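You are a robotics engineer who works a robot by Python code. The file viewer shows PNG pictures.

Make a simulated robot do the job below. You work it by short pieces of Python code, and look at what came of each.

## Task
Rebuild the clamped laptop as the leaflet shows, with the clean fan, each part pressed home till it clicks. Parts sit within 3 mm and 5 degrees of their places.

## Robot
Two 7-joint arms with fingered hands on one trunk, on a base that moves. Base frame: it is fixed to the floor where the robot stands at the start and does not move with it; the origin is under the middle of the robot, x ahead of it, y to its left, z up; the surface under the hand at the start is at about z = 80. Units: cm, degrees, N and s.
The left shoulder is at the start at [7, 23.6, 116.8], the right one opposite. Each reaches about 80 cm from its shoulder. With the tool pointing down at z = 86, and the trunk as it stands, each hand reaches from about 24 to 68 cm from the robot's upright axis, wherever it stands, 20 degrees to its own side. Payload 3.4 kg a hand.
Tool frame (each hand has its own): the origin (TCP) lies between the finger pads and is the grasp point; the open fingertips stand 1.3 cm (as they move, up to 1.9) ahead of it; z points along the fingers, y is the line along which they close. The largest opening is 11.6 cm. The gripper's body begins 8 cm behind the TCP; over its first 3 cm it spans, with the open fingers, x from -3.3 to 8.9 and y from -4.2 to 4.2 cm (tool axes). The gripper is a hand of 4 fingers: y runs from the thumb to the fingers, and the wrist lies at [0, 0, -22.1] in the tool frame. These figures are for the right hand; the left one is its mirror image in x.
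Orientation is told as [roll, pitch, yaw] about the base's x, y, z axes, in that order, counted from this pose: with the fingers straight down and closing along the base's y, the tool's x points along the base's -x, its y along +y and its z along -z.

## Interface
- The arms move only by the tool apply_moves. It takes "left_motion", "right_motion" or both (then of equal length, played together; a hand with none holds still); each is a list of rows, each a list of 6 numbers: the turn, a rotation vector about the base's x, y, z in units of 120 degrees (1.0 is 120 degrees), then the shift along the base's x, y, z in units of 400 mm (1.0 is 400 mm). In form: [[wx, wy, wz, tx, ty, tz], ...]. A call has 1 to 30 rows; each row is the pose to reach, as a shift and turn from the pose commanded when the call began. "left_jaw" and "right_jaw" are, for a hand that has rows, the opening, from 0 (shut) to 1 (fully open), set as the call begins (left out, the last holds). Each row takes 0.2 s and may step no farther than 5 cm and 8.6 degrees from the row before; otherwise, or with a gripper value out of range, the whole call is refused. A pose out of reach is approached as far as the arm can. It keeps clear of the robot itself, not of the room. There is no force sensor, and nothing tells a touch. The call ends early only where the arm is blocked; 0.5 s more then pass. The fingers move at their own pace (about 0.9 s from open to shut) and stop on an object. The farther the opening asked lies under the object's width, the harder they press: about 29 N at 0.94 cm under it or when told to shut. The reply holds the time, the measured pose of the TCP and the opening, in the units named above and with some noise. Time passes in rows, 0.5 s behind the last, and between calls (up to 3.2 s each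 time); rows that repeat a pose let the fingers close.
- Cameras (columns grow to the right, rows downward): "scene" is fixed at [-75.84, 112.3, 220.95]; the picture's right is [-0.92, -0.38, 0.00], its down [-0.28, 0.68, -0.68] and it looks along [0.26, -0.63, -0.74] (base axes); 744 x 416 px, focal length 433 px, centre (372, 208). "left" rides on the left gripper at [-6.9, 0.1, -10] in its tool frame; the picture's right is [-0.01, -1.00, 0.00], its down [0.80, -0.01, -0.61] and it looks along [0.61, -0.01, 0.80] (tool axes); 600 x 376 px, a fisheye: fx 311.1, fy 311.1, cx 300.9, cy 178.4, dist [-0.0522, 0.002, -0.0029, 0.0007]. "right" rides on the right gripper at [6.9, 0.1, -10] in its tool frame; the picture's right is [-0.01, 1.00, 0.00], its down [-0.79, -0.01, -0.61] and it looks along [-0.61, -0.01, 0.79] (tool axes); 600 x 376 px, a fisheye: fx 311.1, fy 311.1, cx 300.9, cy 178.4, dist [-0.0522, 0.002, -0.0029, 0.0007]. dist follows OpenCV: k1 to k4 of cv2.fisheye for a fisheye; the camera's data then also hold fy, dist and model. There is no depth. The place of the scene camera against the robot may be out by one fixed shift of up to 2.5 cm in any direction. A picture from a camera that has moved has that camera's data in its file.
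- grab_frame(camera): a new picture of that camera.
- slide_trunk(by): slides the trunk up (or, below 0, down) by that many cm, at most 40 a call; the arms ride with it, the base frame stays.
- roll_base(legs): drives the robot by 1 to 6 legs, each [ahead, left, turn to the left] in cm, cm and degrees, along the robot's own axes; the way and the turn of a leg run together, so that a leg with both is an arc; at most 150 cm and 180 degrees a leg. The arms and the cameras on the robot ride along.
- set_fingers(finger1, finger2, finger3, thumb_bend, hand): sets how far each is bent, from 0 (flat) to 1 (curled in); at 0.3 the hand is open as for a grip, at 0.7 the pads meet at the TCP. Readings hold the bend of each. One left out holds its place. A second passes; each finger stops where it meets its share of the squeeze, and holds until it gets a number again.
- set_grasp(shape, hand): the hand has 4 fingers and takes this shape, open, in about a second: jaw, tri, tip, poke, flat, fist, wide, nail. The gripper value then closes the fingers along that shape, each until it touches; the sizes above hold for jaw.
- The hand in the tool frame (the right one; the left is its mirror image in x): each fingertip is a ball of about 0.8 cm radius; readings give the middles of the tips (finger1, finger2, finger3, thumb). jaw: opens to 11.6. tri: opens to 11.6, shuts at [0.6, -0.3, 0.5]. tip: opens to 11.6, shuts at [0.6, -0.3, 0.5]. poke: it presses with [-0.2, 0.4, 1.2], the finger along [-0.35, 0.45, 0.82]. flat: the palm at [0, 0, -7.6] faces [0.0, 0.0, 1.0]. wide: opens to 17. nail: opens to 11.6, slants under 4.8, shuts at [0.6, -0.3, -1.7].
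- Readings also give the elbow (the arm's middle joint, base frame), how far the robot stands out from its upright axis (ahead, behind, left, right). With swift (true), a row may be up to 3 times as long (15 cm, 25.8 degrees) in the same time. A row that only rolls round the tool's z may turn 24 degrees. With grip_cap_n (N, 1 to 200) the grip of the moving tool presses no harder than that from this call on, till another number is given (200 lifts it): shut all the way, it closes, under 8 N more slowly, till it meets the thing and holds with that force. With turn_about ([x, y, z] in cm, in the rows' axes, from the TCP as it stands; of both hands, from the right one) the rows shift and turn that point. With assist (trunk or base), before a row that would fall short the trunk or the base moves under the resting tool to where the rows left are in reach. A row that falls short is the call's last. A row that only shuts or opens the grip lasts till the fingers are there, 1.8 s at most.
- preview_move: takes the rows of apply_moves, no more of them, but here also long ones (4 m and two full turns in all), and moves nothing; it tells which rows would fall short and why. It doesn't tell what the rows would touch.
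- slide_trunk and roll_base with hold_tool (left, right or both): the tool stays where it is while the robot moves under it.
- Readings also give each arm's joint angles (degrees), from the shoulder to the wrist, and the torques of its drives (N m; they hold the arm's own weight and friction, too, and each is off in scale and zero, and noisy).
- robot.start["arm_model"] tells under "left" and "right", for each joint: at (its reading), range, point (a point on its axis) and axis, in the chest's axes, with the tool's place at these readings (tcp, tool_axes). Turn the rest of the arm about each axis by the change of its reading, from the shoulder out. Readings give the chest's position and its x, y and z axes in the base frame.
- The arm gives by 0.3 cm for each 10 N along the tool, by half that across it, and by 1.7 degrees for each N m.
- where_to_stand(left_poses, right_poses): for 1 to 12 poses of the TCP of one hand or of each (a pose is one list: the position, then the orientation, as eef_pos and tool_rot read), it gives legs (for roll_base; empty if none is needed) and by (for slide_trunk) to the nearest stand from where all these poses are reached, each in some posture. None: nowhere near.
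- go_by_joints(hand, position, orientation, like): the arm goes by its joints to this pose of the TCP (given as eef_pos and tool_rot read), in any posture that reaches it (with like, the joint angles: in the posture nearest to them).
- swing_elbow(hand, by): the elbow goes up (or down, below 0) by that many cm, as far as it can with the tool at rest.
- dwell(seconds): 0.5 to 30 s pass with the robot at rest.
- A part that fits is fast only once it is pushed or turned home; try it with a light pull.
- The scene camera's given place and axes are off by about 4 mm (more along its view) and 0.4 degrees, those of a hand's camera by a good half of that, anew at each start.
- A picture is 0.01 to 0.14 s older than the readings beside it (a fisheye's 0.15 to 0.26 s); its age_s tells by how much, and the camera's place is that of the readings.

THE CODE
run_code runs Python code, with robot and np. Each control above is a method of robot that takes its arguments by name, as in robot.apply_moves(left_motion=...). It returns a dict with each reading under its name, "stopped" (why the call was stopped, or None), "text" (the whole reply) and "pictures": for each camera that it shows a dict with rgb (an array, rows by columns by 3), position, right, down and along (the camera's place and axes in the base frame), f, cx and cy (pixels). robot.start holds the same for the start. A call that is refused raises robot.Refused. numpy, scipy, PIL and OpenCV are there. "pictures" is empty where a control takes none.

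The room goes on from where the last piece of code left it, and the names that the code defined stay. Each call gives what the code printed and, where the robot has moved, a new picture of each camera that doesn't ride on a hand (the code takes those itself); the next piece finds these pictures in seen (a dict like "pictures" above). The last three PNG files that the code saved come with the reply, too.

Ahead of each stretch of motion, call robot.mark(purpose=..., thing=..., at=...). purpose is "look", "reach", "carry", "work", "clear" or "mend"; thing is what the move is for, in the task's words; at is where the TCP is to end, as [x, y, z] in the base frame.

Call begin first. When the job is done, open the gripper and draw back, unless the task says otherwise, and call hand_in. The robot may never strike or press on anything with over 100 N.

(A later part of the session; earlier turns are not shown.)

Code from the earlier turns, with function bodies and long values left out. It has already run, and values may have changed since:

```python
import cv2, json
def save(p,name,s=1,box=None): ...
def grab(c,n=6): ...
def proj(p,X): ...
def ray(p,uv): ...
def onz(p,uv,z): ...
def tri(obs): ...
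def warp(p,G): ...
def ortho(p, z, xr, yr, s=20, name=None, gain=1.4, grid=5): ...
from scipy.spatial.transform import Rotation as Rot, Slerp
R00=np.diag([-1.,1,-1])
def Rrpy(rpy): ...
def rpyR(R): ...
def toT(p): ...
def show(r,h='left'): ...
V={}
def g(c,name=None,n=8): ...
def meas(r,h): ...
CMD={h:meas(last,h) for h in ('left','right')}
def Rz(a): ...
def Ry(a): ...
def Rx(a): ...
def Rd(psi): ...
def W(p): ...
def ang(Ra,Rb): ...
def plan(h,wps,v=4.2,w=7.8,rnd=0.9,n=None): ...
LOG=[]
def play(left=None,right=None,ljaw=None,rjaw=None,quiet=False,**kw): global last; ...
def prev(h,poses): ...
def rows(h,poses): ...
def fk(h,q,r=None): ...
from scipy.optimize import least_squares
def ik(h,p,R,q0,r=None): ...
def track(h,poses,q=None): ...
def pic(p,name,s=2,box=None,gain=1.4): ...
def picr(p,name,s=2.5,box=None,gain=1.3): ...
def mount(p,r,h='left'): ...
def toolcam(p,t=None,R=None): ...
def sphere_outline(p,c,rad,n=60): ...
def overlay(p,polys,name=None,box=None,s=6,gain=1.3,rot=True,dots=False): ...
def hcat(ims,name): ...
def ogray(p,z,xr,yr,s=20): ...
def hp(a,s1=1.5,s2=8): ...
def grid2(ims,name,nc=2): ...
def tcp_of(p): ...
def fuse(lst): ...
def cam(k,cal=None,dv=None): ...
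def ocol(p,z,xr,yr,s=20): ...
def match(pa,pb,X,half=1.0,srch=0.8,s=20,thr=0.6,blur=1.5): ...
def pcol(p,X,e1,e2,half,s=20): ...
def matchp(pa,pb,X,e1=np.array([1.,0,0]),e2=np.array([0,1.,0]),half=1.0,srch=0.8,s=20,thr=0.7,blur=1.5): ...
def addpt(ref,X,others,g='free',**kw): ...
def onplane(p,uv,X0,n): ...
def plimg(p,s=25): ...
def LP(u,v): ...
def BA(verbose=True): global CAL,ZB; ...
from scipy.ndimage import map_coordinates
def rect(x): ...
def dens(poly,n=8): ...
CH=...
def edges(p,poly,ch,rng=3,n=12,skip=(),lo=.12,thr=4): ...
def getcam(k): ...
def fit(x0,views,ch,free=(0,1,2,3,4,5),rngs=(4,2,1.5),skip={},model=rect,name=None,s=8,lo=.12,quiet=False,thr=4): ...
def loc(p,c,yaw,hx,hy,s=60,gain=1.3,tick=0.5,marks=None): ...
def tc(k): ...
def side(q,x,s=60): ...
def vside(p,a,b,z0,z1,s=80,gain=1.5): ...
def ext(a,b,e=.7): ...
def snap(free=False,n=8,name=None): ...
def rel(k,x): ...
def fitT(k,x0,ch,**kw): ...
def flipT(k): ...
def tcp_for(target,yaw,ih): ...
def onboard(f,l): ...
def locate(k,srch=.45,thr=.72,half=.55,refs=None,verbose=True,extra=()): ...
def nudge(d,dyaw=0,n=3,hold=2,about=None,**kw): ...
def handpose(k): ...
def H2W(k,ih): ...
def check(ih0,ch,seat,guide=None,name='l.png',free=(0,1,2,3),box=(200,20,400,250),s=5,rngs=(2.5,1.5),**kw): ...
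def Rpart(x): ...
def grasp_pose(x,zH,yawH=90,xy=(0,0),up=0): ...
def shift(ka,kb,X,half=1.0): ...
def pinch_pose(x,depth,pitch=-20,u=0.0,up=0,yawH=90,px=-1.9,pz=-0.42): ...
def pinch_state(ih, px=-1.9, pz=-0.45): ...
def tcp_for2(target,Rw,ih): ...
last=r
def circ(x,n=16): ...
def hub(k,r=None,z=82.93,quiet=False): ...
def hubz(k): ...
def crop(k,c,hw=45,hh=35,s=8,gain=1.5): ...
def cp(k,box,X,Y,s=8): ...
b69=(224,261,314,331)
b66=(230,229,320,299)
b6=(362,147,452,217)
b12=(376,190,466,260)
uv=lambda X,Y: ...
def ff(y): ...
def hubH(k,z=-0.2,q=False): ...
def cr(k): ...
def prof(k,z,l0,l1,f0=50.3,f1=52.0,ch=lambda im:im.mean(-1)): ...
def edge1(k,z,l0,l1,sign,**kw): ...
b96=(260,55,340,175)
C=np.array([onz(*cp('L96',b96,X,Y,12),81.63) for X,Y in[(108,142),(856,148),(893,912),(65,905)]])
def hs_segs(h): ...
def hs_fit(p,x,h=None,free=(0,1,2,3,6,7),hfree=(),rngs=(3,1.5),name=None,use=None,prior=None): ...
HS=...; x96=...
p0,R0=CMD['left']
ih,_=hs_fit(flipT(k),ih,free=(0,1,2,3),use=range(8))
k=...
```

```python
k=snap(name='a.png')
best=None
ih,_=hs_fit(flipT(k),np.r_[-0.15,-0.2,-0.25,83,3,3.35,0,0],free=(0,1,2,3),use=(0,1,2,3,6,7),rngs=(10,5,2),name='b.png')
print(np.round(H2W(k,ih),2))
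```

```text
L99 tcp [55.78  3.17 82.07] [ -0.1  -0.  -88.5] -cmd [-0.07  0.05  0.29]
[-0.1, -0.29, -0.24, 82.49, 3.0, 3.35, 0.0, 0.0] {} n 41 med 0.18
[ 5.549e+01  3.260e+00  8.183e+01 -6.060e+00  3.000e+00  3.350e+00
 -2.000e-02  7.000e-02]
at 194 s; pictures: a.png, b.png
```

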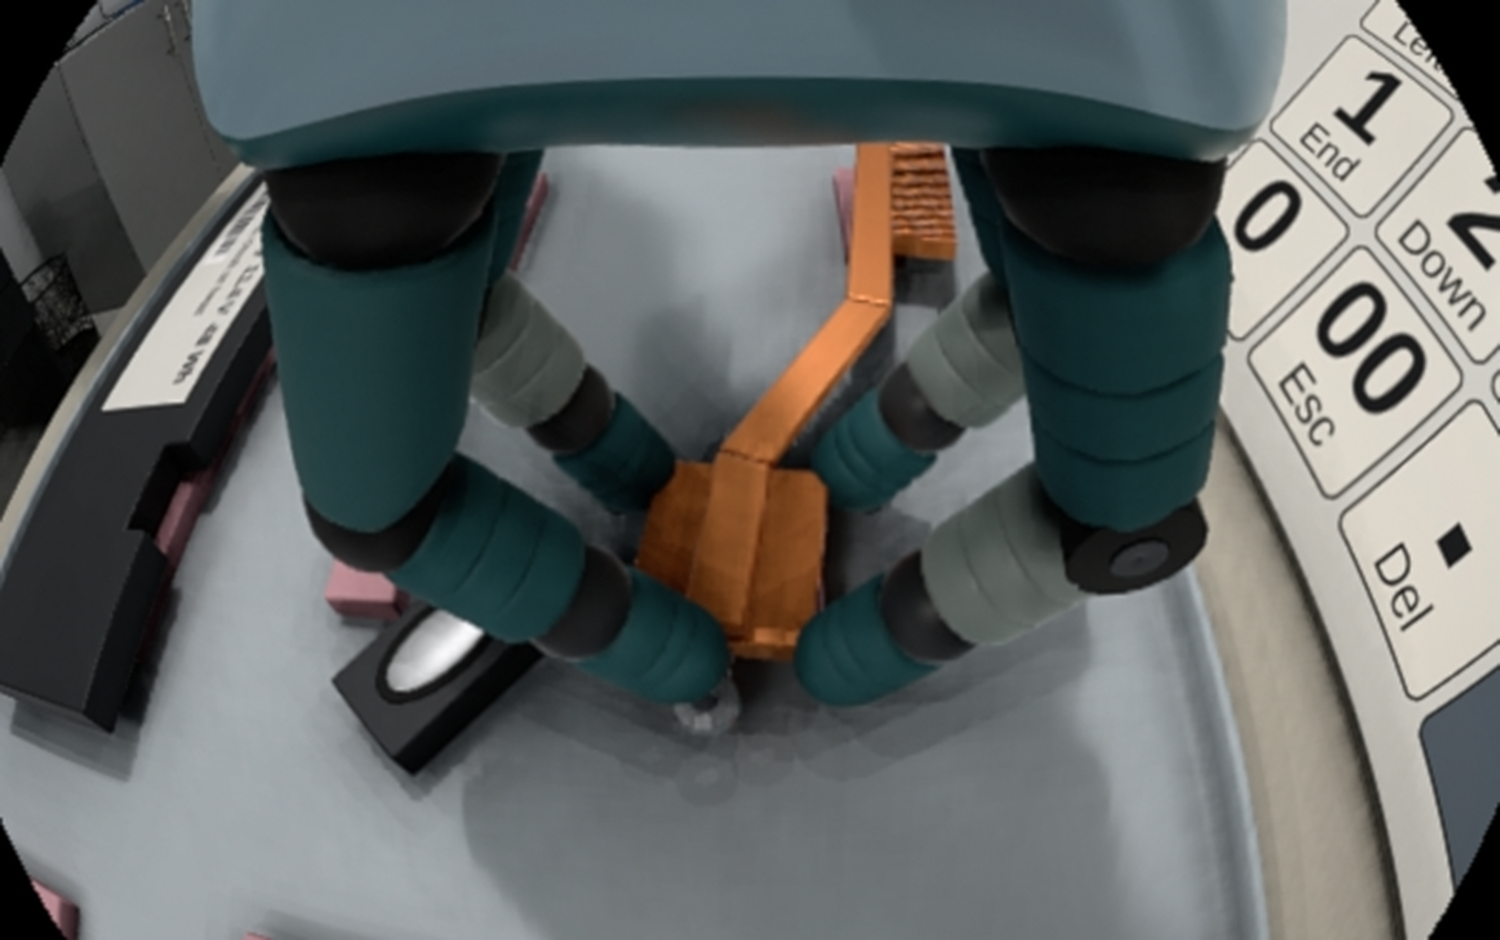

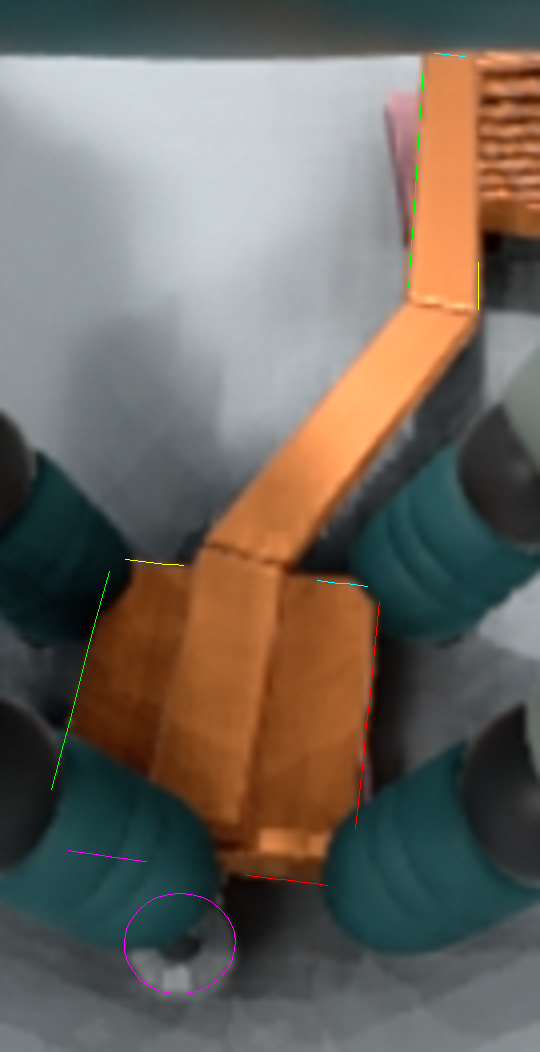

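```python
a=ortho(cam('L99'),81.1,(54,64),(6,22),s=40,gain=1.6,grid=1);b=ortho(cam('L99'),81.65,(54,64),(6,22),s=40,gain=1.6,grid=1);c=ortho(cam('L96'),81.1,(54,64),(6,22),s=40,gain=1.6,grid=1);d=ortho(cam('L49'),81.1,(54,64),(6,22),s=40,gain=1.6,grid=1)
grid2([a,b,c,d],'a.png',2)
print([kk for kk in last if 'left' in kk]);fk_=[kk for kk in last if 'left' in kk and ('bend' in kk or 'fingers' in kk)];print(fk_)
prevv=None
for l in LOG:
    v=(l['left_width'],[l[kk] for kk in fk_],l['left_fingertips'])
    if prevv is None or v[2]!=prevv[2]:print(l['t'],*v)
    prevv=v
```

```text
['left_eef_pos', 'left_tool_rot', 'left_width', 'left_shape', 'left_bend', 'left_fingertips', 'left_joint angles', 'left_joint torques', 'left_elbow', "left joints allow a turn about the tool's z of", 'trunk travel left (down, up)']
['left_bend']
6.0 11.55 [[0.3, 0.3, 0.3, 0.3]] [[-1.87, 6.6, 0.52], [1.84, 6.5, 0.53], [1.88, -6.59, 0.47], [-1.89, -6.65, 0.51]]
18.1 4.21 [[0.6, 0.6, 0.6, 0.48]] [[-1.87, 2.55, -1.47], [1.87, 2.61, -1.52], [1.86, -2.62, -1.39], [-1.92, -2.68, -1.5]]
19.5 4.2 [[0.59, 0.59, 0.59, 0.48]] [[-1.87, 2.73, -1.46], [1.91, 2.66, -1.53], [1.89, -2.64, -1.57], [-1.92, -2.68, -1.5]]
21.0 2.39 [[0.66, 0.66, 0.65, 0.48]] [[-1.87, 2.03, -1.64], [1.89, 2.01, -1.72], [1.85, -2.14, -1.68], [-1.86, -1.96, -1.66]]
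22.9 0.01 [[0.76, 0.76, 0.76, 0.56]] [[-1.92, 0.68, -1.83], [1.93, 0.61, -1.75], [1.89, -0.53, -1.76], [-1.85, -0.57, -1.74]]
25.0 3.88 [[0.6, 0.61, 0.61, 0.48]] [[-1.9, 2.66, -1.59], [1.88, 2.62, -1.62], [1.93, -2.58, -1.6], [-1.87, -2.54, -1.58]]
26.3 1.87 [[0.68, 0.69, 0.69, 0.48]] [[-1.89, 1.84, -1.72], [1.84, 1.85, -1.7], [1.98, -1.67, -1.8], [-1.87, -1.76, -1.75]]
31.7 1.82 [[0.69, 0.69, 0.69, 0.48]] [[-1.89, 1.84, -1.72], [1.84, 1.85, -1.7], [1.92, -1.69, -1.61], [-1.87, -1.76, -1.75]]
34.8 1.85 [[0.68, 0.69, 0.69, 0.48]] [[-1.89, 1.84, -1.72], [1.88, 1.75, -1.83], [1.85, -1.73, -1.88], [-1.88, -1.68, -1.78]]
35.7 1.88 [[0.69, 0.69, 0.69, 0.48]] [[-1.93, 1.71, -1.77], [1.97, 1.66, -1.7], [1.85, -1.73, -1.88], [-1.88, -1.68, -1.78]]
37.1 1.09 [[0.73, 0.73, 0.73, 0.48]] [[-1.93, 1.17, -1.96], [1.88, 1.2, -2.02], [1.86, -1.23, -2.03], [-1.87, -1.13, -1.91]]
43.0 4.04 [[0.6, 0.6, 0.6, 0.48]] [[-1.87, 2.65, -1.53], [1.88, 2.61, -1.55], [1.91, -2.56, -1.6], [-1.85, -2.67, -1.49]]
45.8 2.19 [[0.67, 0.69, 0.68, 0.48]] [[-1.87, 1.96, -1.65], [1.88, 1.74, -1.9], [1.87, -1.96, -1.83], [-1.88, -1.71, -1.83]]
47.7 1.96 [[0.7, 0.7, 0.7, 0.48]] [[-1.85, 1.68, -1.85], [1.91, 1.73, -1.8], [1.88, -1.7, -1.79], [-1.92, -1.68, -1.77]]
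57.2 2.09 [[0.7, 0.7, 0.7, 0.48]] [[-1.93, 1.79, -1.92], [1.92, 1.72, -1.89], [1.93, -1.72, -1.94], [-1.88, -1.71, -1.92]]
58.1 1.92 [[0.7, 0.7, 0.7, 0.48]] [[-1.87, 1.63, -1.76], [1.87, 1.75, -1.78], [1.88, -1.65, -1.83], [-1.96, -1.67, -1.76]]
58.9 2.84 [[0.65, 0.65, 0.65, 0.48]] [[-1.94, 2.25, -1.84], [1.92, 2.26, -1.84], [1.92, -2.23, -1.75], [-1.8, -2.2, -1.67]]
65.0 3.36 [[0.62, 0.62, 0.62, 0.48]] [[-1.98, 2.41, -1.74], [1.87, 2.35, -1.73], [1.89, -2.57, -1.72], [-1.9, -2.47, -1.7]]
66.5 3.27 [[0.62, 0.62, 0.62, 0.48]] [[-1.98, 2.41, -1.74], [1.87, 2.35, -1.73], [1.91, -2.35, -1.73], [-1.9, -2.47, -1.7]]
67.9 1.8 [[0.71, 0.71, 0.71, 0.48]] [[-1.88, 1.55, -1.88], [1.86, 1.44, -1.88], [1.89, -1.63, -1.88], [-1.9, -1.52, -1.9]]
69.3 1.46 [[0.72, 0.72, 0.71, 0.48]] [[-1.9, 1.37, -1.87], [1.99, 1.37, -1.9], [1.92, -1.56, -1.83], [-1.88, -1.45, -1.82]]
70.4 1.45 [[0.72, 0.72, 0.71, 0.48]] [[-1.9, 1.37, -1.87], [1.94, 1.34, -1.91], [1.92, -1.56, -1.83], [-1.88, -1.45, -1.82]]
73.1 3.6 [[0.62, 0.61, 0.61, 0.48]] [[-1.86, 2.53, -1.71], [1.94, 2.5, -1.74], [1.83, -2.48, -1.72], [-1.94, -2.63, -1.56]]
75.8 3.23 [[0.59, 0.59, 0.6, 0.59]] [[-1.85, 2.39, 0.37], [1.92, 2.46, 0.39], [1.93, -2.26, 0.38], [-1.84, -2.33, 0.39]]
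77.2 3.23 [[0.59, 0.59, 0.59, 0.59]] [[-1.86, 2.46, 0.53], [1.88, 2.44, 0.59], [1.93, -2.45, 0.51], [-1.96, -2.4, 0.53]]
78.4 1.88 [[0.63, 0.65, 0.64, 0.64]] [[-1.88, 1.8, 0.43], [1.91, 1.64, 0.44], [1.92, -1.69, 0.38], [-1.83, -1.51, 0.41]]
86.4 0.04 [[0.7, 0.72, 0.7, 0.7]] [[-1.96, 0.68, 0.56], [1.95, 0.44, 0.38], [1.89, -0.7, 0.37], [-1.91, -0.42, 0.35]]
90.0 4.51 [[0.55, 0.55, 0.55, 0.54]] [[-1.84, 2.98, 0.35], [1.91, 3.03, 0.49], [1.93, -3.02, 0.51], [-1.94, -3.07, 0.54]]
91.5 3.04 [[0.59, 0.58, 0.59, 0.6]] [[-1.87, 2.39, 0.48], [1.92, 2.47, 0.5], [1.94, -2.36, 0.5], [-1.95, -2.41, 0.49]]
92.6 3.07 [[0.59, 0.59, 0.59, 0.6]] [[-1.87, 2.39, 0.48], [1.91, 2.4, 0.58], [1.94, -2.36, 0.5], [-1.95, -2.41, 0.49]]
94.9 3.28 [[0.59, 0.59, 0.65, 0.6]] [[-1.87, 2.39, 0.48], [1.85, 2.33, 0.48], [1.92, -1.5, 0.52], [-1.95, -2.41, 0.49]]
97.3 3.28 [[0.59, 0.6, 0.66, 0.6]] [[-1.87, 2.39, 0.48], [1.96, 2.13, 0.7], [1.95, -1.31, 0.64], [-1.95, -2.41, 0.49]]
105.8 3.28 [[0.59, 0.6, 0.66, 0.6]] [[-1.87, 2.39, 0.48], [1.9, 2.1, 0.69], [1.86, -1.4, 0.48], [-1.95, -2.41, 0.49]]
109.0 3.28 [[0.59, 0.56, 0.61, 0.6]] [[-1.87, 2.39, 0.48], [1.89, 2.92, 0.44], [1.91, -2.02, 0.57], [-1.95, -2.41, 0.49]]
112.0 0.0 [[0.71, 0.71, 0.72, 0.7]] [[-1.93, 0.51, 0.57], [1.85, 0.7, 0.45], [1.87, -0.32, 0.3], [-1.86, -0.4, 0.47]]
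113.0 0.0 [[0.71, 0.71, 0.72, 0.7]] [[-1.95, 0.64, 0.44], [1.85, 0.7, 0.45], [1.87, -0.32, 0.3], [-1.86, -0.4, 0.47]]
115.0 3.11 [[0.59, 0.59, 0.59, 0.59]] [[-1.92, 2.44, 0.56], [1.92, 2.34, 0.54], [1.83, -2.4, 0.56], [-2.0, -2.42, 0.48]]
117.6 1.55 [[0.63, 0.63, 0.65, 0.66]] [[-1.87, 1.95, 0.57], [1.88, 1.98, 0.44], [1.91, -1.47, 0.5], [-1.95, -1.39, 0.5]]
118.5 3.19 [[0.59, 0.59, 0.59, 0.58]] [[-1.9, 2.42, 0.53], [1.96, 2.44, 0.54], [1.97, -2.37, 0.53], [-1.9, -2.32, 0.33]]
124.2 6.75 [[0.47, 0.47, 0.47, 0.47]] [[-1.86, 4.05, 0.57], [1.93, 4.21, 0.47], [1.94, -4.15, 0.46], [-1.9, -4.22, 0.45]]
126.9 5.09 [[0.53, 0.51, 0.52, 0.52]] [[-1.98, 3.26, 0.5], [1.92, 3.54, 0.5], [1.89, -3.36, 0.56], [-1.91, -3.27, 0.38]]
140.1 6.65 [[0.47, 0.47, 0.47, 0.47]] [[-1.89, 4.22, 0.49], [1.86, 4.22, 0.5], [1.95, -4.11, 0.5], [-1.87, -4.12, 0.51]]
143.1 2.57 [[0.62, 0.61, 0.61, 0.61]] [[-1.93, 1.98, 0.41], [1.86, 2.1, 0.47], [1.88, -2.11, 0.53], [-1.86, -2.1, 0.49]]
145.4 2.56 [[0.62, 0.61, 0.62, 0.61]] [[-1.9, 1.95, 0.48], [1.92, 2.07, 0.55], [1.92, -2.06, 0.43], [-1.96, -1.97, 0.44]]
146.6 2.57 [[0.61, 0.61, 0.61, 0.61]] [[-1.88, 2.04, 0.46], [1.92, 2.07, 0.55], [1.96, -2.12, 0.41], [-1.92, -2.06, 0.53]]
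148.4 6.69 [[0.47, 0.47, 0.47, 0.47]] [[-1.93, 4.03, 0.36], [1.91, 4.12, 0.46], [1.9, -4.14, 0.53], [-1.88, -4.11, 0.48]]
149.7 5.15 [[0.51, 0.51, 0.53, 0.53]] [[-1.86, 3.67, 0.37], [1.96, 3.61, 0.53], [1.92, -3.36, 0.53], [-1.92, -3.32, 0.5]]
151.1 3.95 [[0.56, 0.56, 0.58, 0.57]] [[-1.9, 2.81, 0.41], [1.94, 2.83, 0.36], [1.93, -2.55, 0.39], [-1.9, -2.63, 0.45]]
163.0 3.67 [[0.57, 0.57, 0.58, 0.57]] [[-1.97, 2.67, 0.51], [1.9, 2.55, 0.56], [1.93, -2.59, 0.52], [-1.92, -2.7, 0.56]]
165.0 7.2 [[0.45, 0.45, 0.45, 0.45]] [[-1.88, 4.42, 0.51], [1.88, 4.4, 0.51], [1.82, -4.34, 0.5], [-1.9, -4.37, 0.56]]
166.3 6.32 [[0.48, 0.48, 0.48, 0.48]] [[-1.93, 3.85, 0.6], [1.92, 3.99, 0.55], [1.91, -3.97, 0.46], [-1.86, -4.04, 0.57]]
169.3 5.27 [[0.52, 0.52, 0.52, 0.52]] [[-1.9, 3.49, 0.52], [1.96, 3.57, 0.45], [1.88, -3.43, 0.45], [-1.88, -3.41, 0.42]]
175.4 6.62 [[0.47, 0.47, 0.47, 0.47]] [[-1.99, 4.11, 0.44], [1.92, 4.05, 0.5], [1.91, -4.11, 0.52], [-1.89, -4.06, 0.53]]
179.3 2.53 [[0.61, 0.62, 0.62, 0.61]] [[-1.9, 2.16, 0.38], [1.88, 1.99, 0.38], [1.79, -1.87, 0.39], [-1.78, -1.94, 0.34]]
180.6 2.5 [[0.61, 0.61, 0.61, 0.62]] [[-1.86, 2.14, 0.46], [1.92, 2.04, 0.44], [1.83, -2.22, 0.45], [-1.71, -2.04, 0.41]]
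182.2 5.18 [[0.52, 0.52, 0.52, 0.52]] [[-1.87, 3.32, 0.49], [1.98, 3.44, 0.4], [1.99, -3.27, 0.54], [-1.84, -3.35, 0.53]]
183.6 3.78 [[0.57, 0.57, 0.57, 0.57]] [[-1.93, 2.75, 0.49], [1.9, 2.66, 0.36], [1.89, -2.55, 0.48], [-1.75, -2.68, 0.37]]
185.0 2.78 [[0.63, 0.62, 0.64, 0.6]] [[-1.91, 1.89, 0.3], [1.93, 2.0, 0.31], [1.97, -1.71, 0.29], [-1.8, -2.01, 0.27]]
186.2 3.61 [[0.58, 0.58, 0.58, 0.57]] [[-1.93, 2.6, 0.47], [1.88, 2.63, 0.44], [1.81, -2.61, 0.51], [-1.87, -2.57, 0.58]]
194.2 2.19 [[0.66, 0.63, 0.61, 0.65]] [[-1.91, 1.45, 0.29], [1.93, 1.89, 0.46], [1.98, -2.1, 0.49], [-1.92, -1.16, 0.11]]
at 194 s; pictures: a.png
```

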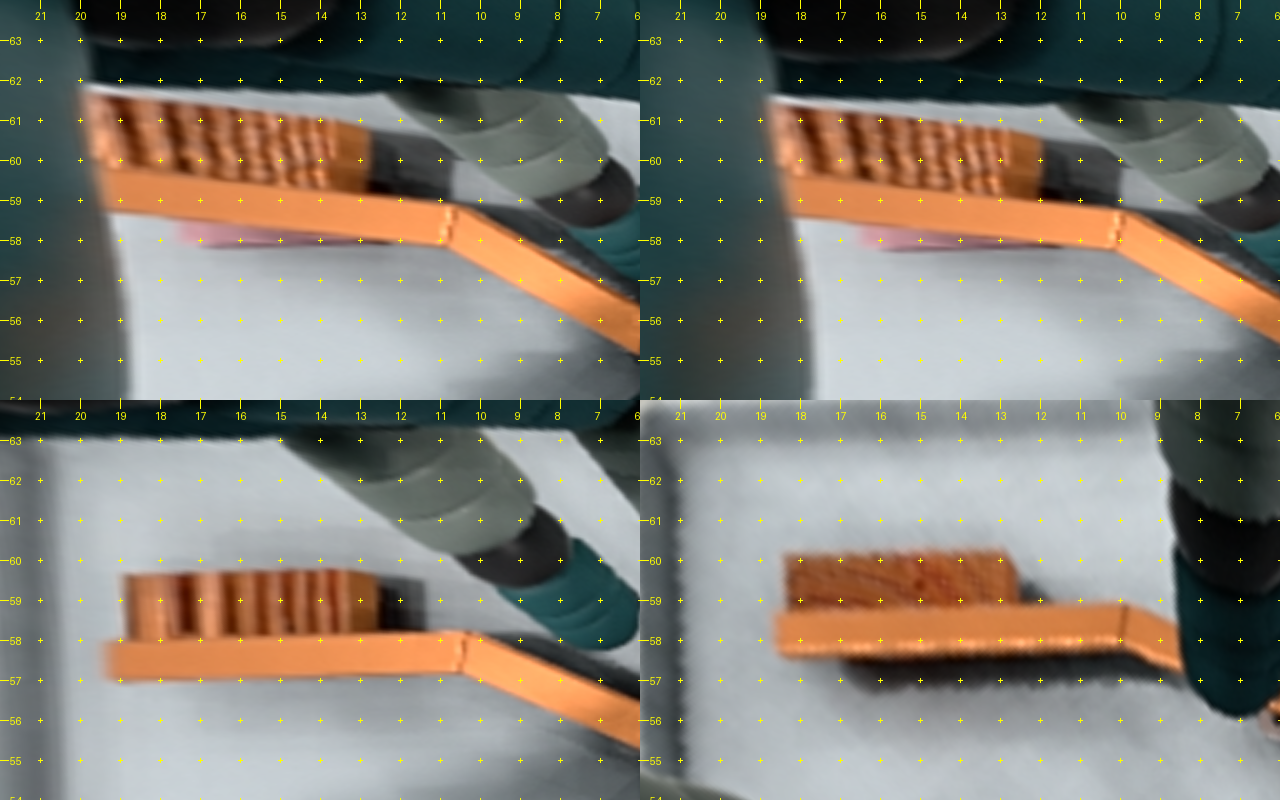

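```python
robot.mark(purpose='mend',thing='heat sink',at=W([56.6,5.9,82.2]))
play(left=[CMD['left']]*3,ljaw=0.36,quiet=True)
k=snap();ih,_=hs_fit(flipT(k),ih,free=(0,1,2,3),use=range(8),rngs=(8,4,1.5));xw=H2W(k,ih);xw[6:]=0;print(np.round(xw,2))
def hs_grasp(x,up=0,th=8.0,be=4.6,cx=0.6,cy=0.8,cz=-0.17):
    Rp=Rpart(x);RH=Rp@Rz(-90-th)@Ry(be)
    return x[:3]+Rp@np.array([cx,cy,cz+up])-RH@np.array([1.9,0,-0.52]),RH@R00
xw[2]=81.68
pg,Rg=hs_grasp(xw,1.35);print(pg,rpyR(Rg))
p0,R0=CMD['left']
pp=plan('left',[(p0+[0,0,1.5],R0,1.2),(pg+[0.1,-0.05,-0.1],Rg,2.0)],rnd=0.6)
play(left=pp+[pp[-1]])
bend=lambda y:0.3+(6.6-abs(y))/14.65
last=robot.set_fingers(finger1=bend(2.15),thumb_bend=bend(3.32),finger2=bend(1.87),finger3=bend(1.66),hand='left');show(last)
k=snap(name='a.png')
def w2h(k,x):
    t,RH=handpose(k);R=RH.T@Rpart(x);e=Rot.from_matrix(R).as_euler('ZXY',degrees=True);return np.r_[RH.T@(x[:3]-t),e[0],x[4],x[5],e[1],e[2]]
ih,_=hs_fit(flipT(k),w2h(k,xw),free=(0,1,2,3),use=range(8),rngs=(6,3,1.5),name='b.png')
def tips_local(ih,r=None):
    T=np.array((r or last)['left_fingertips'])*[-1,1,-1];return np.round((T-ih[:3])@Rpart(ih),2)
print(tips_local(ih))
```

```text
L100 tcp [55.66  3.15 81.99] [  0.1   0.1 -88.6] -cmd [-0.19  0.03  0.21]
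[-0.27, -0.44, -0.21, 82.32, 3.0, 3.35, 0.0, 0.0] {} n 64 med 0.11
[55.22  3.41 81.78 -6.24  3.    3.35  0.    0.  ]
[56.35861042  5.93961883 83.53070297] [   0.            4.6        -104.24022754]
t 197.1 stopped None | posT [56.31  5.89 83.45] rpyT [  -0.3    4.7 -104.3] w 4.2
  q [67.3, 29.1, -82.0, 95.1, 67.1, -92.1, 50.4] tq [17.09, -0.23, 4.11, 2.27, 0.09, -0.1, -0.04] tips [[-1.93, 2.95, 0.44], [1.81, 2.93, 0.5], [1.96, -2.84, 0.44], [-1.85, -2.8, 0.51]]
  err [-0.15  0.    0.02] [ 0.2  0.3 -0. ]
t 198.0 stopped None | posT [56.32  5.88 83.45] rpyT [  -0.2    4.6 -104.1] w 4.21
  q [67.3, 29.1, -82.0, 95.1, 67.1, -92.1, 50.4] tq [16.57, 0.13, 3.98, 2.46, 0.03, -0.04, -0.05] tips [[-1.91, 2.35, 0.52], [1.96, 2.0, 0.52], [1.9, -1.82, 0.43], [-1.77, -3.4, 0.54]]
L101 tcp [56.39  5.89 83.55] [  -0.2    4.7 -104.2] -cmd [-0.06  0.01  0.12]
[2.85, -0.51, -1.65, 97.98, 3.0, 3.35, -4.7, 0.45] {} n 62 med 0.1
[[ 2.95  0.44  1.19]
 [ 3.14  4.31  1.51]
 [-0.65  4.77  1.61]
 [-2.72  1.38  1.2 ]]
at 198 s; pictures: scene, a.png, b.png
```

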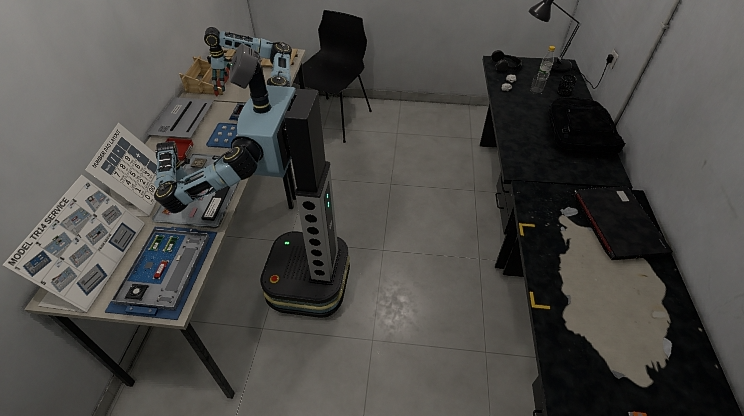

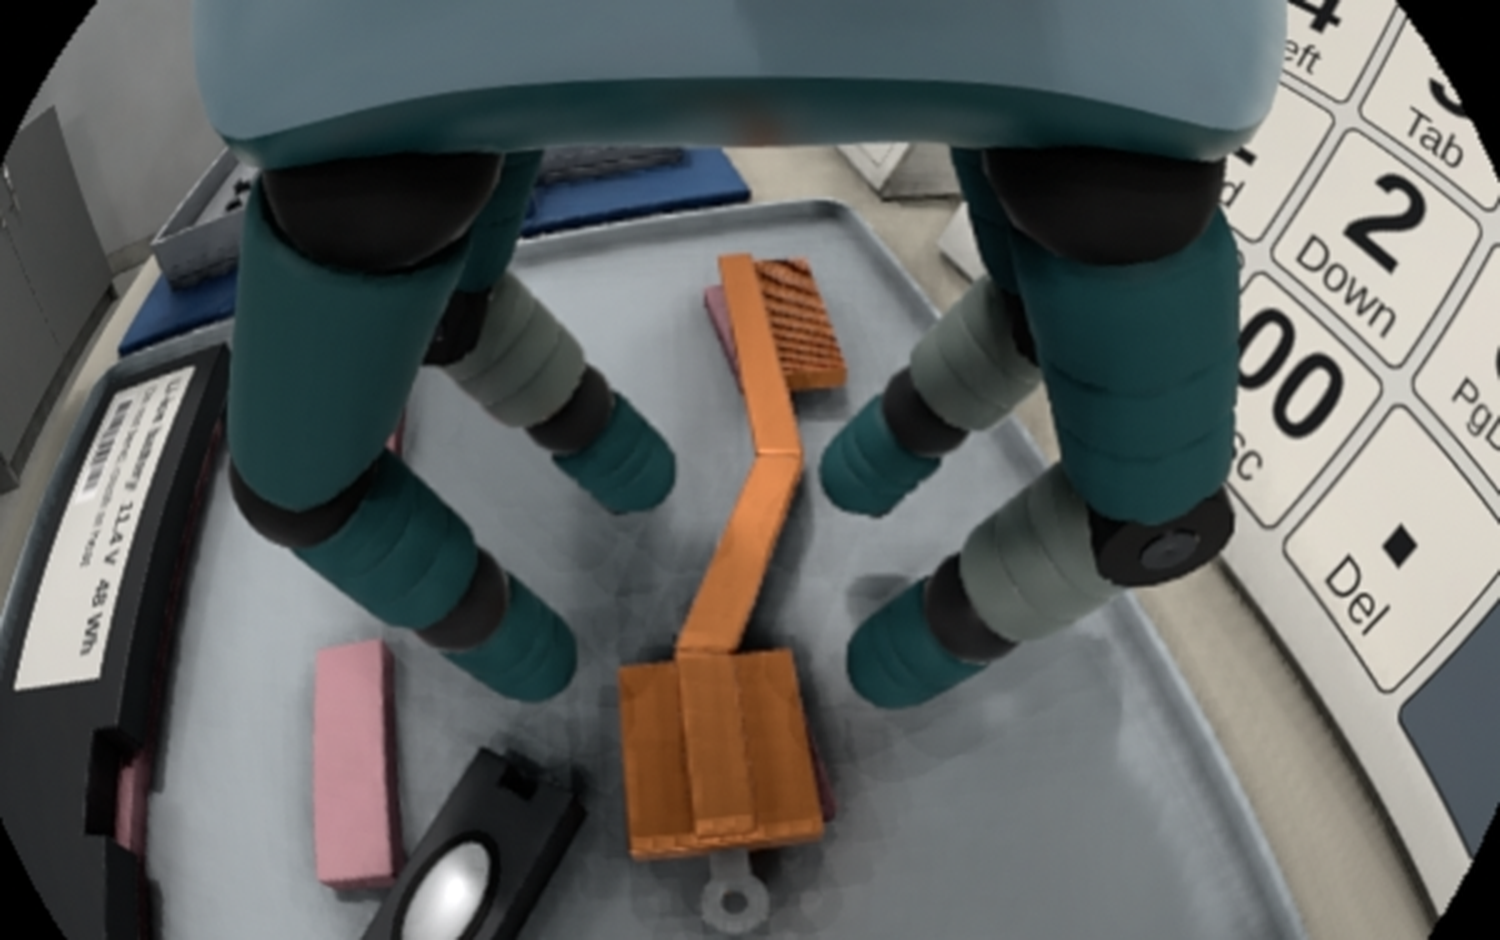

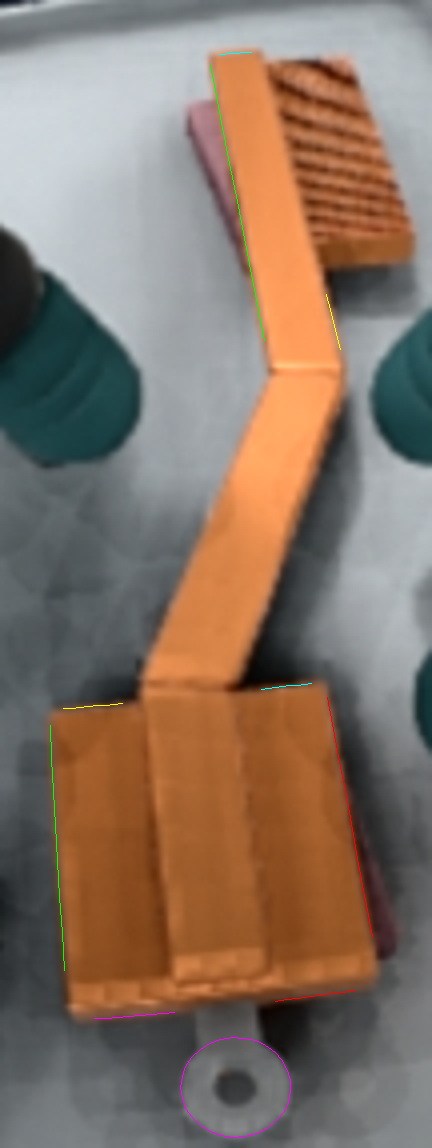

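```python
nudge([0,-0.08,-1.38],n=4,hold=2)
k=snap();ih,_=hs_fit(flipT(k),ih+[-0.15,0,1.38,0,0,0,0,0],free=(0,1,2,3),use=range(9),rngs=(6,3,1.5))
print(tips_local(ih));print(np.round(H2W(k,ih),2))
ihb,_=hs_fit(flipT(k),ih,free=(0,1,2,3,6),use=range(9),rngs=(2,1.5));print(tips_local(ihb))
picr(V[k],'a.png',s=5,box=(190,0,410,230),gain=1.6)
```

```text
t 199.3 stopped None | posT [56.26  5.77 82.08] rpyT [  -0.3    4.6 -104.1] w 4.21
  q [66.1, 28.6, -82.7, 94.2, 65.9, -90.8, 50.4] tq [15.77, 0.96, 3.88, 2.91, -0.02, 0.04, 0.0] tips [[-1.91, 2.35, 0.52], [1.96, 2.0, 0.52], [1.9, -1.82, 0.43], [-1.77, -3.4, 0.54]]
  err [-0.2  -0.04  0.03] [0.1 0.3 0.2]
L102 tcp [56.2   5.8  82.15] [  -0.2    4.7 -104.2] -cmd [-0.26 -0.    0.1 ]
[2.62, -0.44, -0.3, 98.0, 3.0, 3.35, -4.7, 0.45] {} n 72 med 0.11
[[ 2.86  0.33 -0.17]
 [ 3.05  4.2   0.15]
 [-0.74  4.66  0.25]
 [-2.81  1.27 -0.16]]
[ 5.514e+01  3.410e+00  8.164e+01 -6.180e+00  3.000e+00  3.350e+00
 -4.000e-02  3.000e-02]
[2.61, -0.44, -0.33, 97.99, 3.0, 3.35, -4.52, 0.45] {} n 72 med 0.1
[[ 2.86  0.32 -0.14]
 [ 3.05  4.19  0.17]
 [-0.74  4.65  0.26]
 [-2.81  1.25 -0.13]]
at 199 s; pictures: scene, a.png
```

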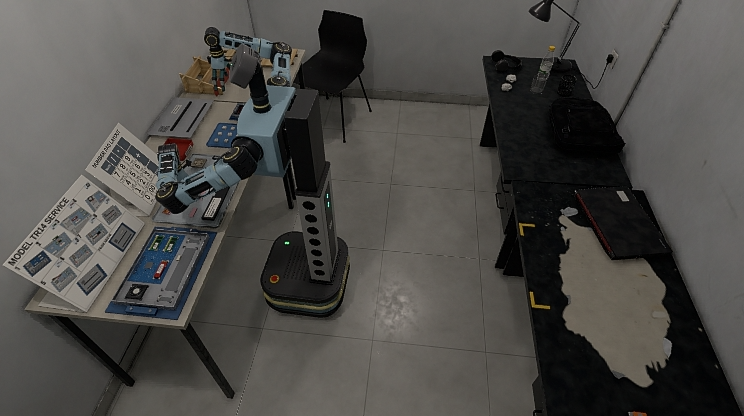

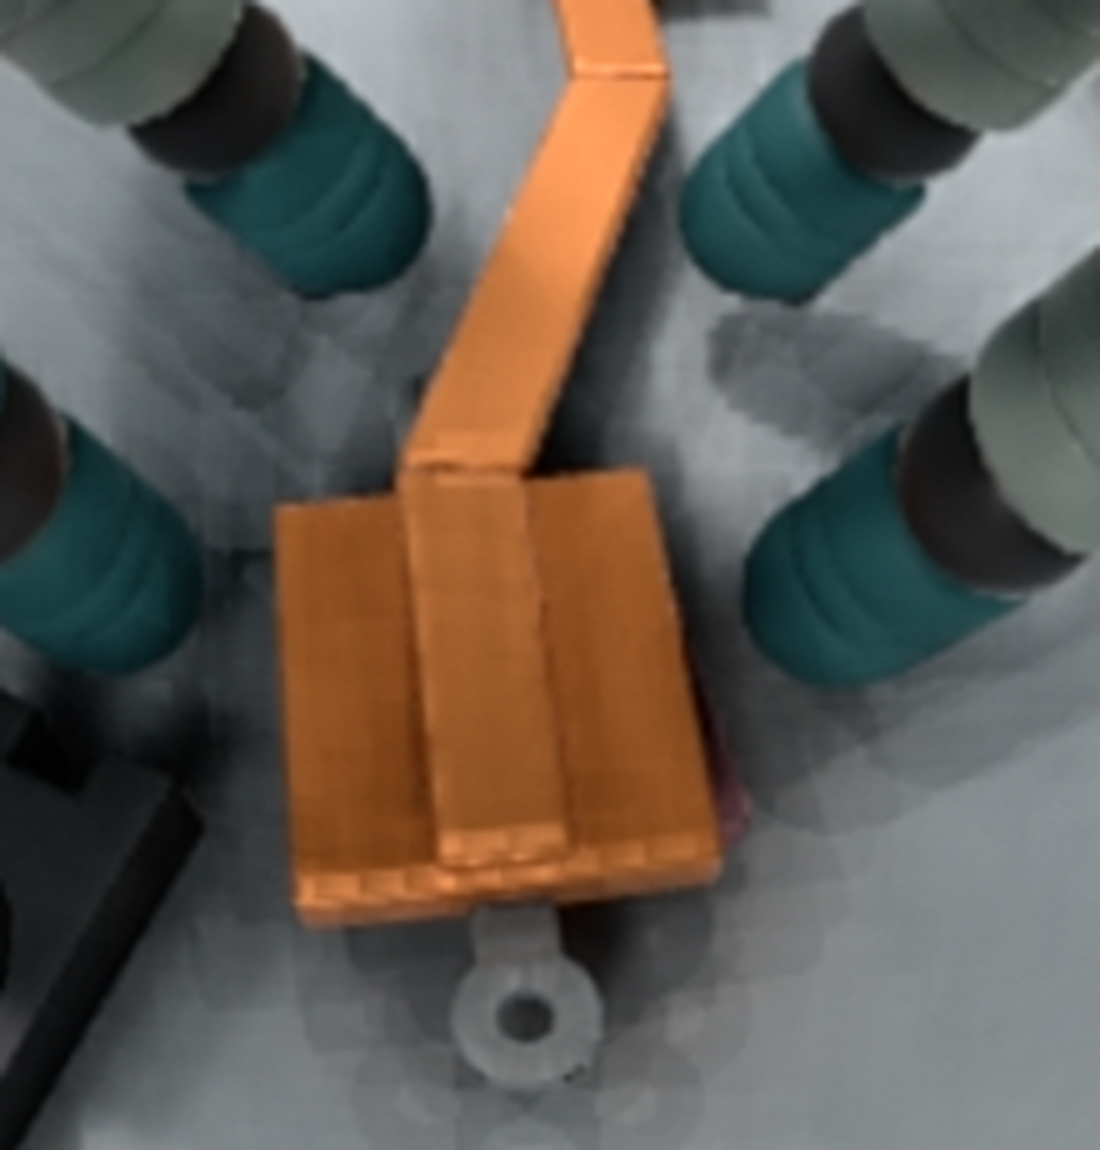

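```python
nudge([0,0,-0.06],n=1,hold=0,grip_cap_n=10,quiet=True)
last=robot.set_fingers(finger1=bend(1.09),thumb_bend=bend(2.31),finger2=bend(0.86),finger3=bend(0.58),hand='left');show(last);print(last['left_bend'])
k=snap();ih,_=hs_fit(flipT(k),ih,free=(0,1,2,3,6),use=range(9),rngs=(5,3,1.5),name='b.png')
print(tips_local(ih));print(np.round(H2W(k,ih),2))
picr(V[k],'a.png',s=5,box=(190,0,410,230),gain=1.6)
```

```text
t 201.2 stopped None | posT [56.16  5.71 82.11] rpyT [  -0.2    4.6 -104.2] w 2.84
  q [66.0, 28.7, -82.7, 94.3, 65.8, -90.6, 50.4] tq [14.74, 0.73, 3.42, 2.42, -0.03, 0.01, -0.03] tips [[-1.9, 2.02, 0.58], [1.87, 1.47, 0.63], [1.86, -0.9, 0.5], [-1.9, -2.31, 0.49]]
[0.61, 0.65, 0.69, 0.6]
L103 tcp [56.18  5.73 82.12] [-1.000e-01  4.600e+00 -1.043e+02] -cmd [-0.27 -0.08  0.13]
[2.57, -0.1, -0.26, 101.11, 3.0, 3.35, -4.45, 0.45] {} n 70 med 0.09
[[ 2.21  0.27 -0.28]
 [ 2.4   4.07 -0.04]
 [ 0.07  4.51  0.11]
 [-2.04  1.1  -0.16]]
[ 5.546e+01  3.290e+00  8.165e+01 -3.180e+00  3.000e+00  3.350e+00
  5.000e-02 -3.200e-01]
at 201 s; pictures: scene, b.png, a.png
```

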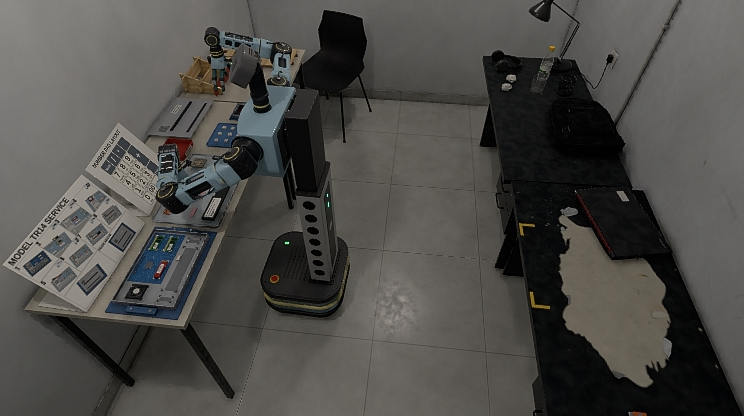

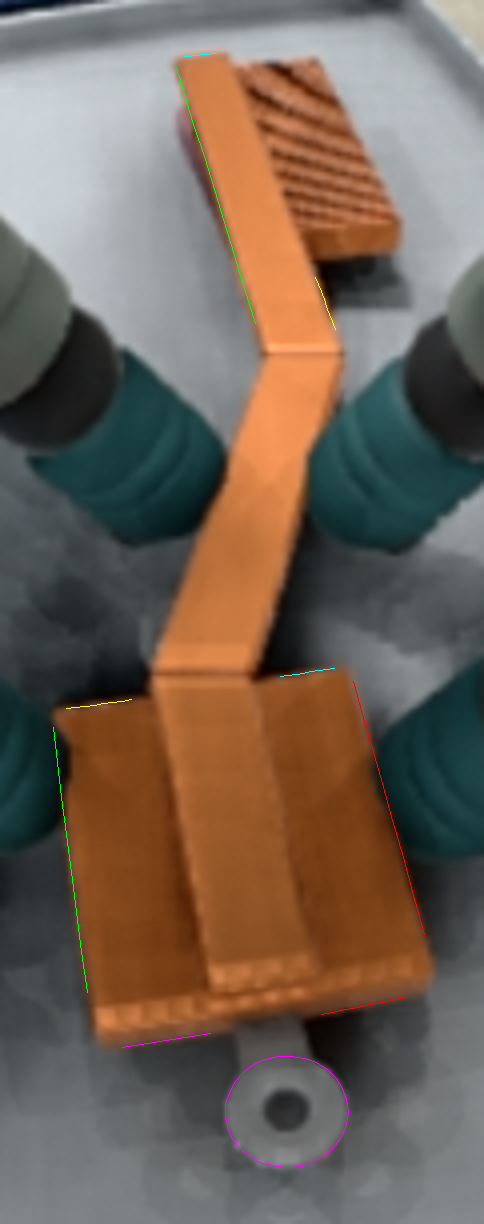

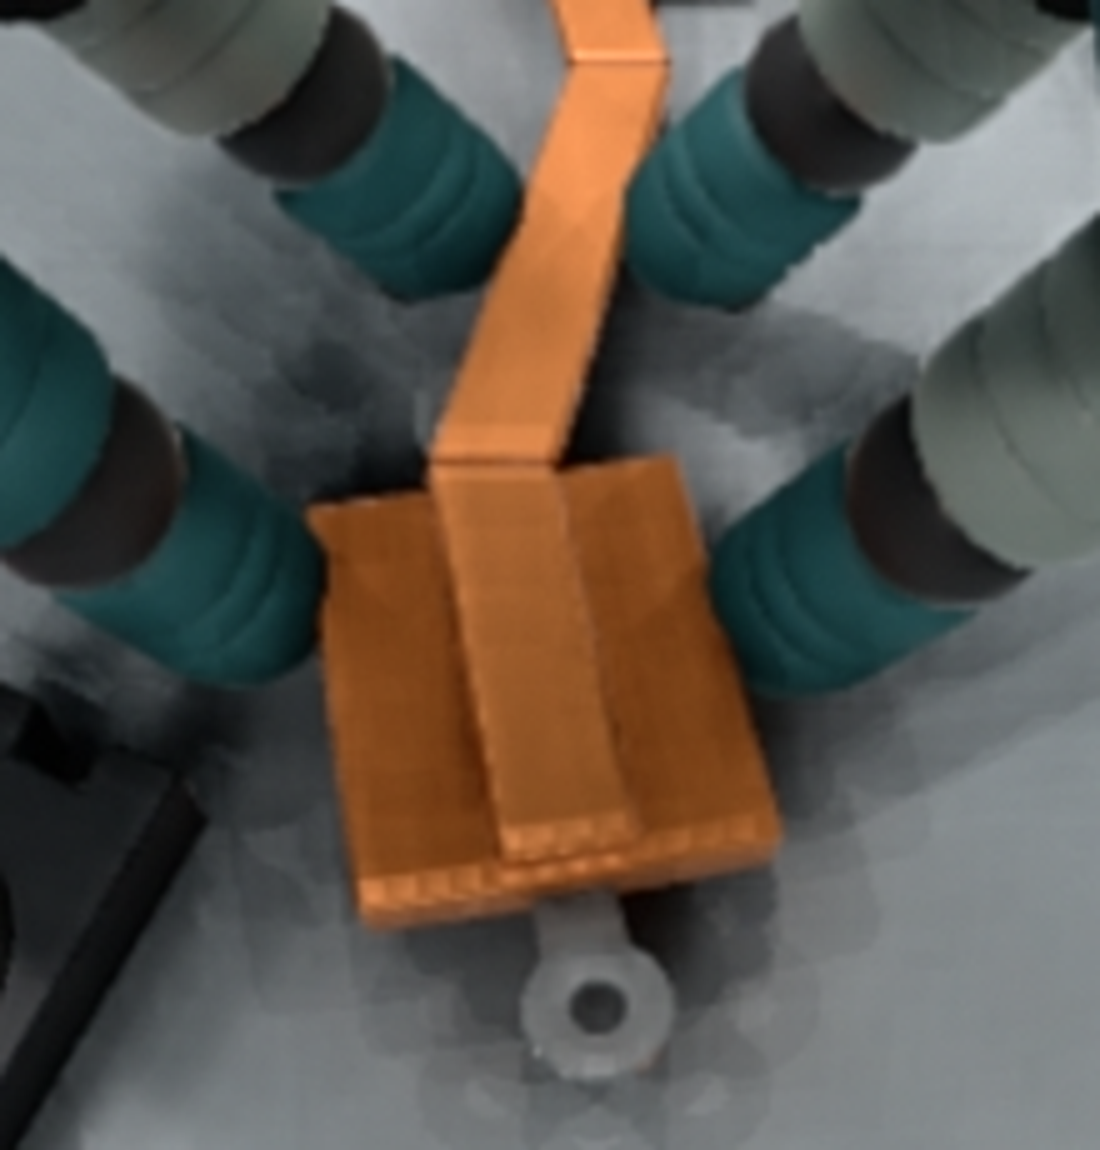

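```python
robot.mark(purpose='carry',thing='heat sink',at=W([52.7,46.7,83.5]))
p0,R0=CMD['left']
pp=plan('left',[(p0+[0,0,1.1],R0,0.6)],rnd=0.6);play(left=pp+[pp[-1]]*2)
k=snap();ih2,_=hs_fit(flipT(k),ih,free=(0,1,2,3,6),use=range(9),rngs=(6,3,1.5),name='b.png');picr(V[k],'c.png')
print(tips_local(ih2));print(np.round(H2W(k,ih2),2))
```

```text
t 202.7 stopped None | posT [56.29  5.87 83.26] rpyT [  -0.2    4.8 -104.1] w 3.0
  q [66.8, 28.9, -81.9, 94.8, 66.6, -91.9, 50.4] tq [17.49, 0.0, 4.1, 2.93, 0.07, -0.17, -0.03] tips [[-1.85, 2.04, 0.68], [1.85, 1.43, 0.63], [1.92, -0.76, 0.4], [-1.9, -2.58, 0.46]]
  err [-0.17  0.06  0.17] [0.2 0.1 0.2]
L104 tcp [56.38  5.83 83.22] [  -0.2    4.7 -104.1] -cmd [-0.08  0.02  0.13]
[2.55, -0.16, -0.18, 99.2, 3.0, 3.35, -6.48, 0.45] {} n 60 med 0.19
[[ 2.29  0.39 -0.44]
 [ 2.28  4.11  0.03]
 [ 0.13  4.51  0.29]
 [-2.28  1.05 -0.18]]
[ 5.560e+01  3.420e+00  8.283e+01 -4.960e+00  3.000e+00  3.350e+00
 -1.770e+00 -7.000e-02]
at 203 s; pictures: scene, b.png, c.png
```

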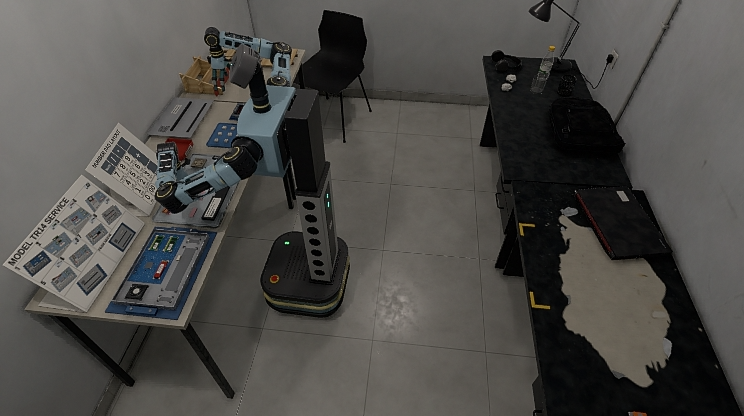

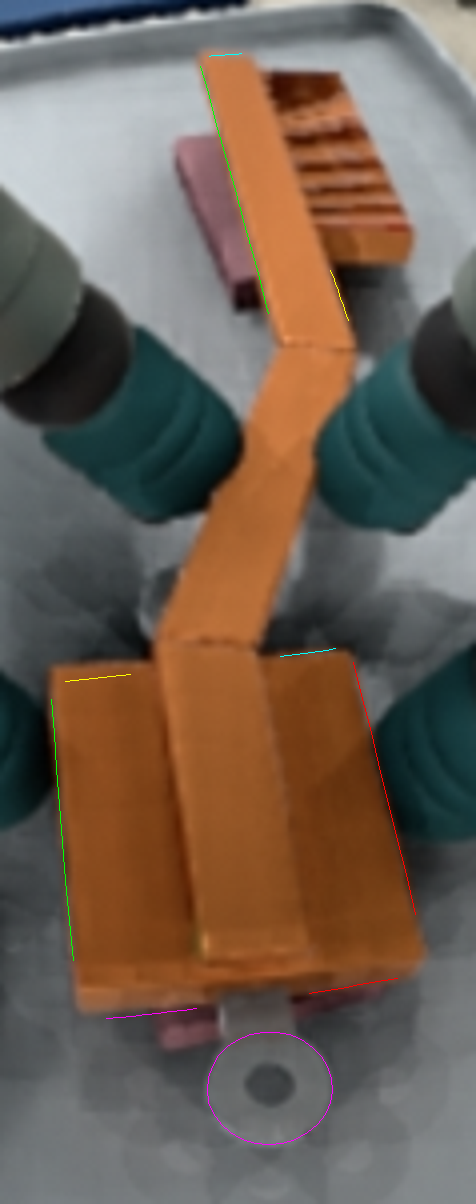

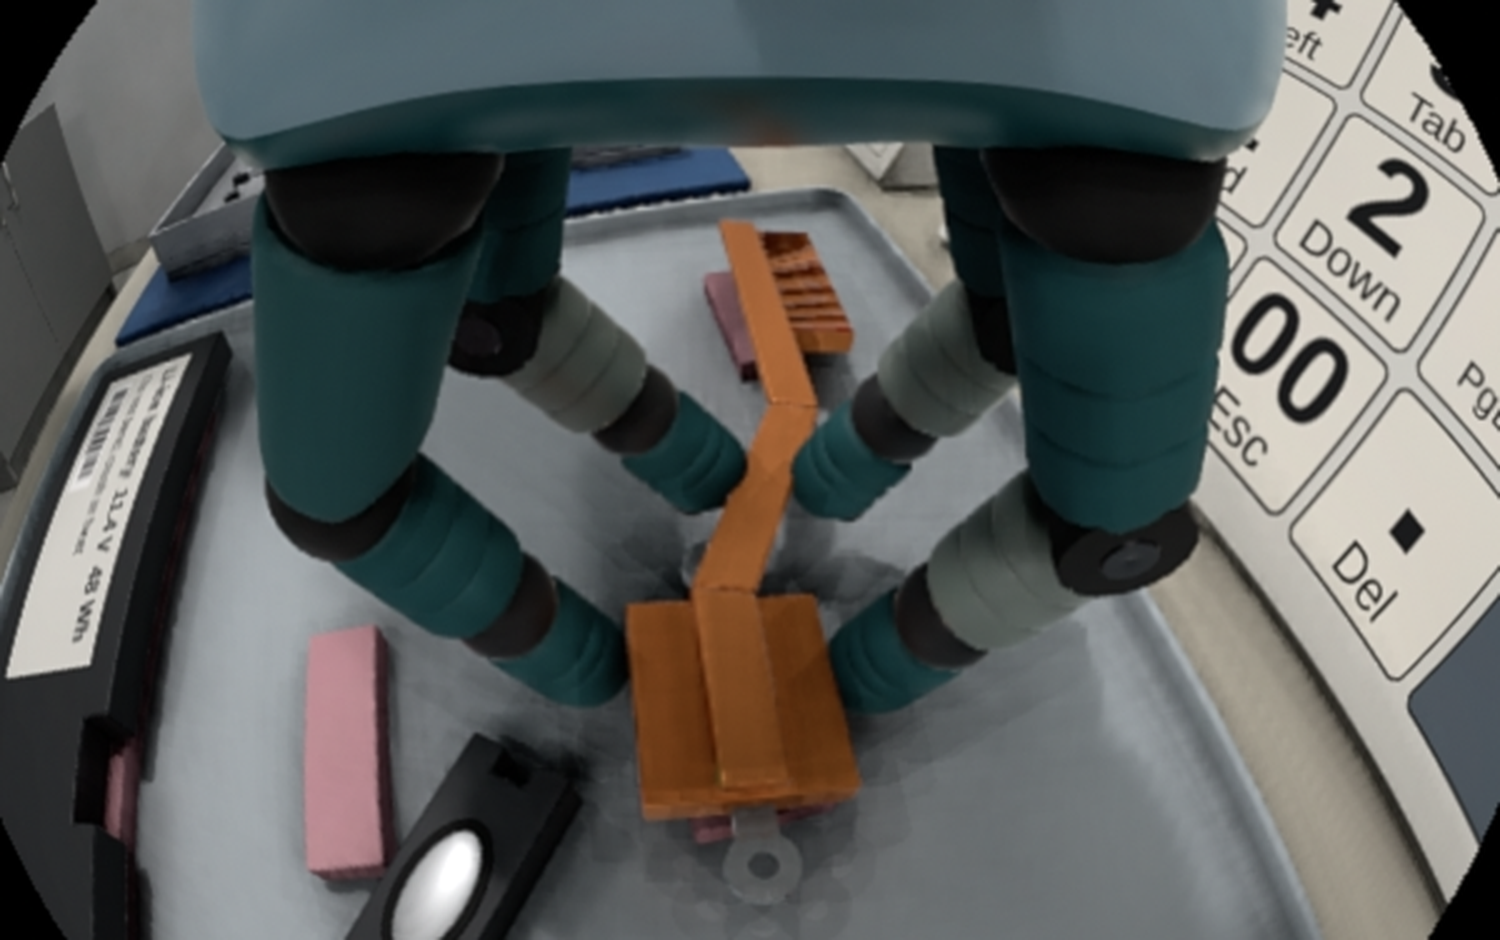

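```python
ih2,_=hs_fit(flipT(k),ih2+[0,0,0,0,0,0,0,8],free=(0,1,2,3,6,7),use=range(9),rngs=(6,3,1.5),name='b.png')
print(tips_local(ih2));print(np.round(H2W(k,ih2),2))
ih3,_=hs_fit(flipT('L103'),ih,free=(0,1,2,3,6,7),use=range(9),rngs=(3,1.5));print(np.round(H2W('L103',ih3),2))
picr(V[k],'a.png',s=5,box=(190,0,410,300),gain=1.6)
```

```text
[2.56, -0.14, -0.03, 99.39, 3.0, 3.35, -6.05, 7.25] {} n 72 med 0.1
[[ 2.33  0.41 -0.32]
 [ 2.27  4.13  0.12]
 [ 0.11  4.53  0.12]
 [-2.24  1.09 -0.61]]
[55.62  3.4  82.98 -4.77  3.    3.35 -1.34  6.72]
[2.57, -0.1, -0.26, 101.14, 3.0, 3.35, -4.42, 0.74] {} n 70 med 0.1
[ 5.546e+01  3.290e+00  8.165e+01 -3.150e+00  3.000e+00  3.350e+00
  9.000e-02 -3.000e-02]
at 203 s; pictures: b.png, a.png
```

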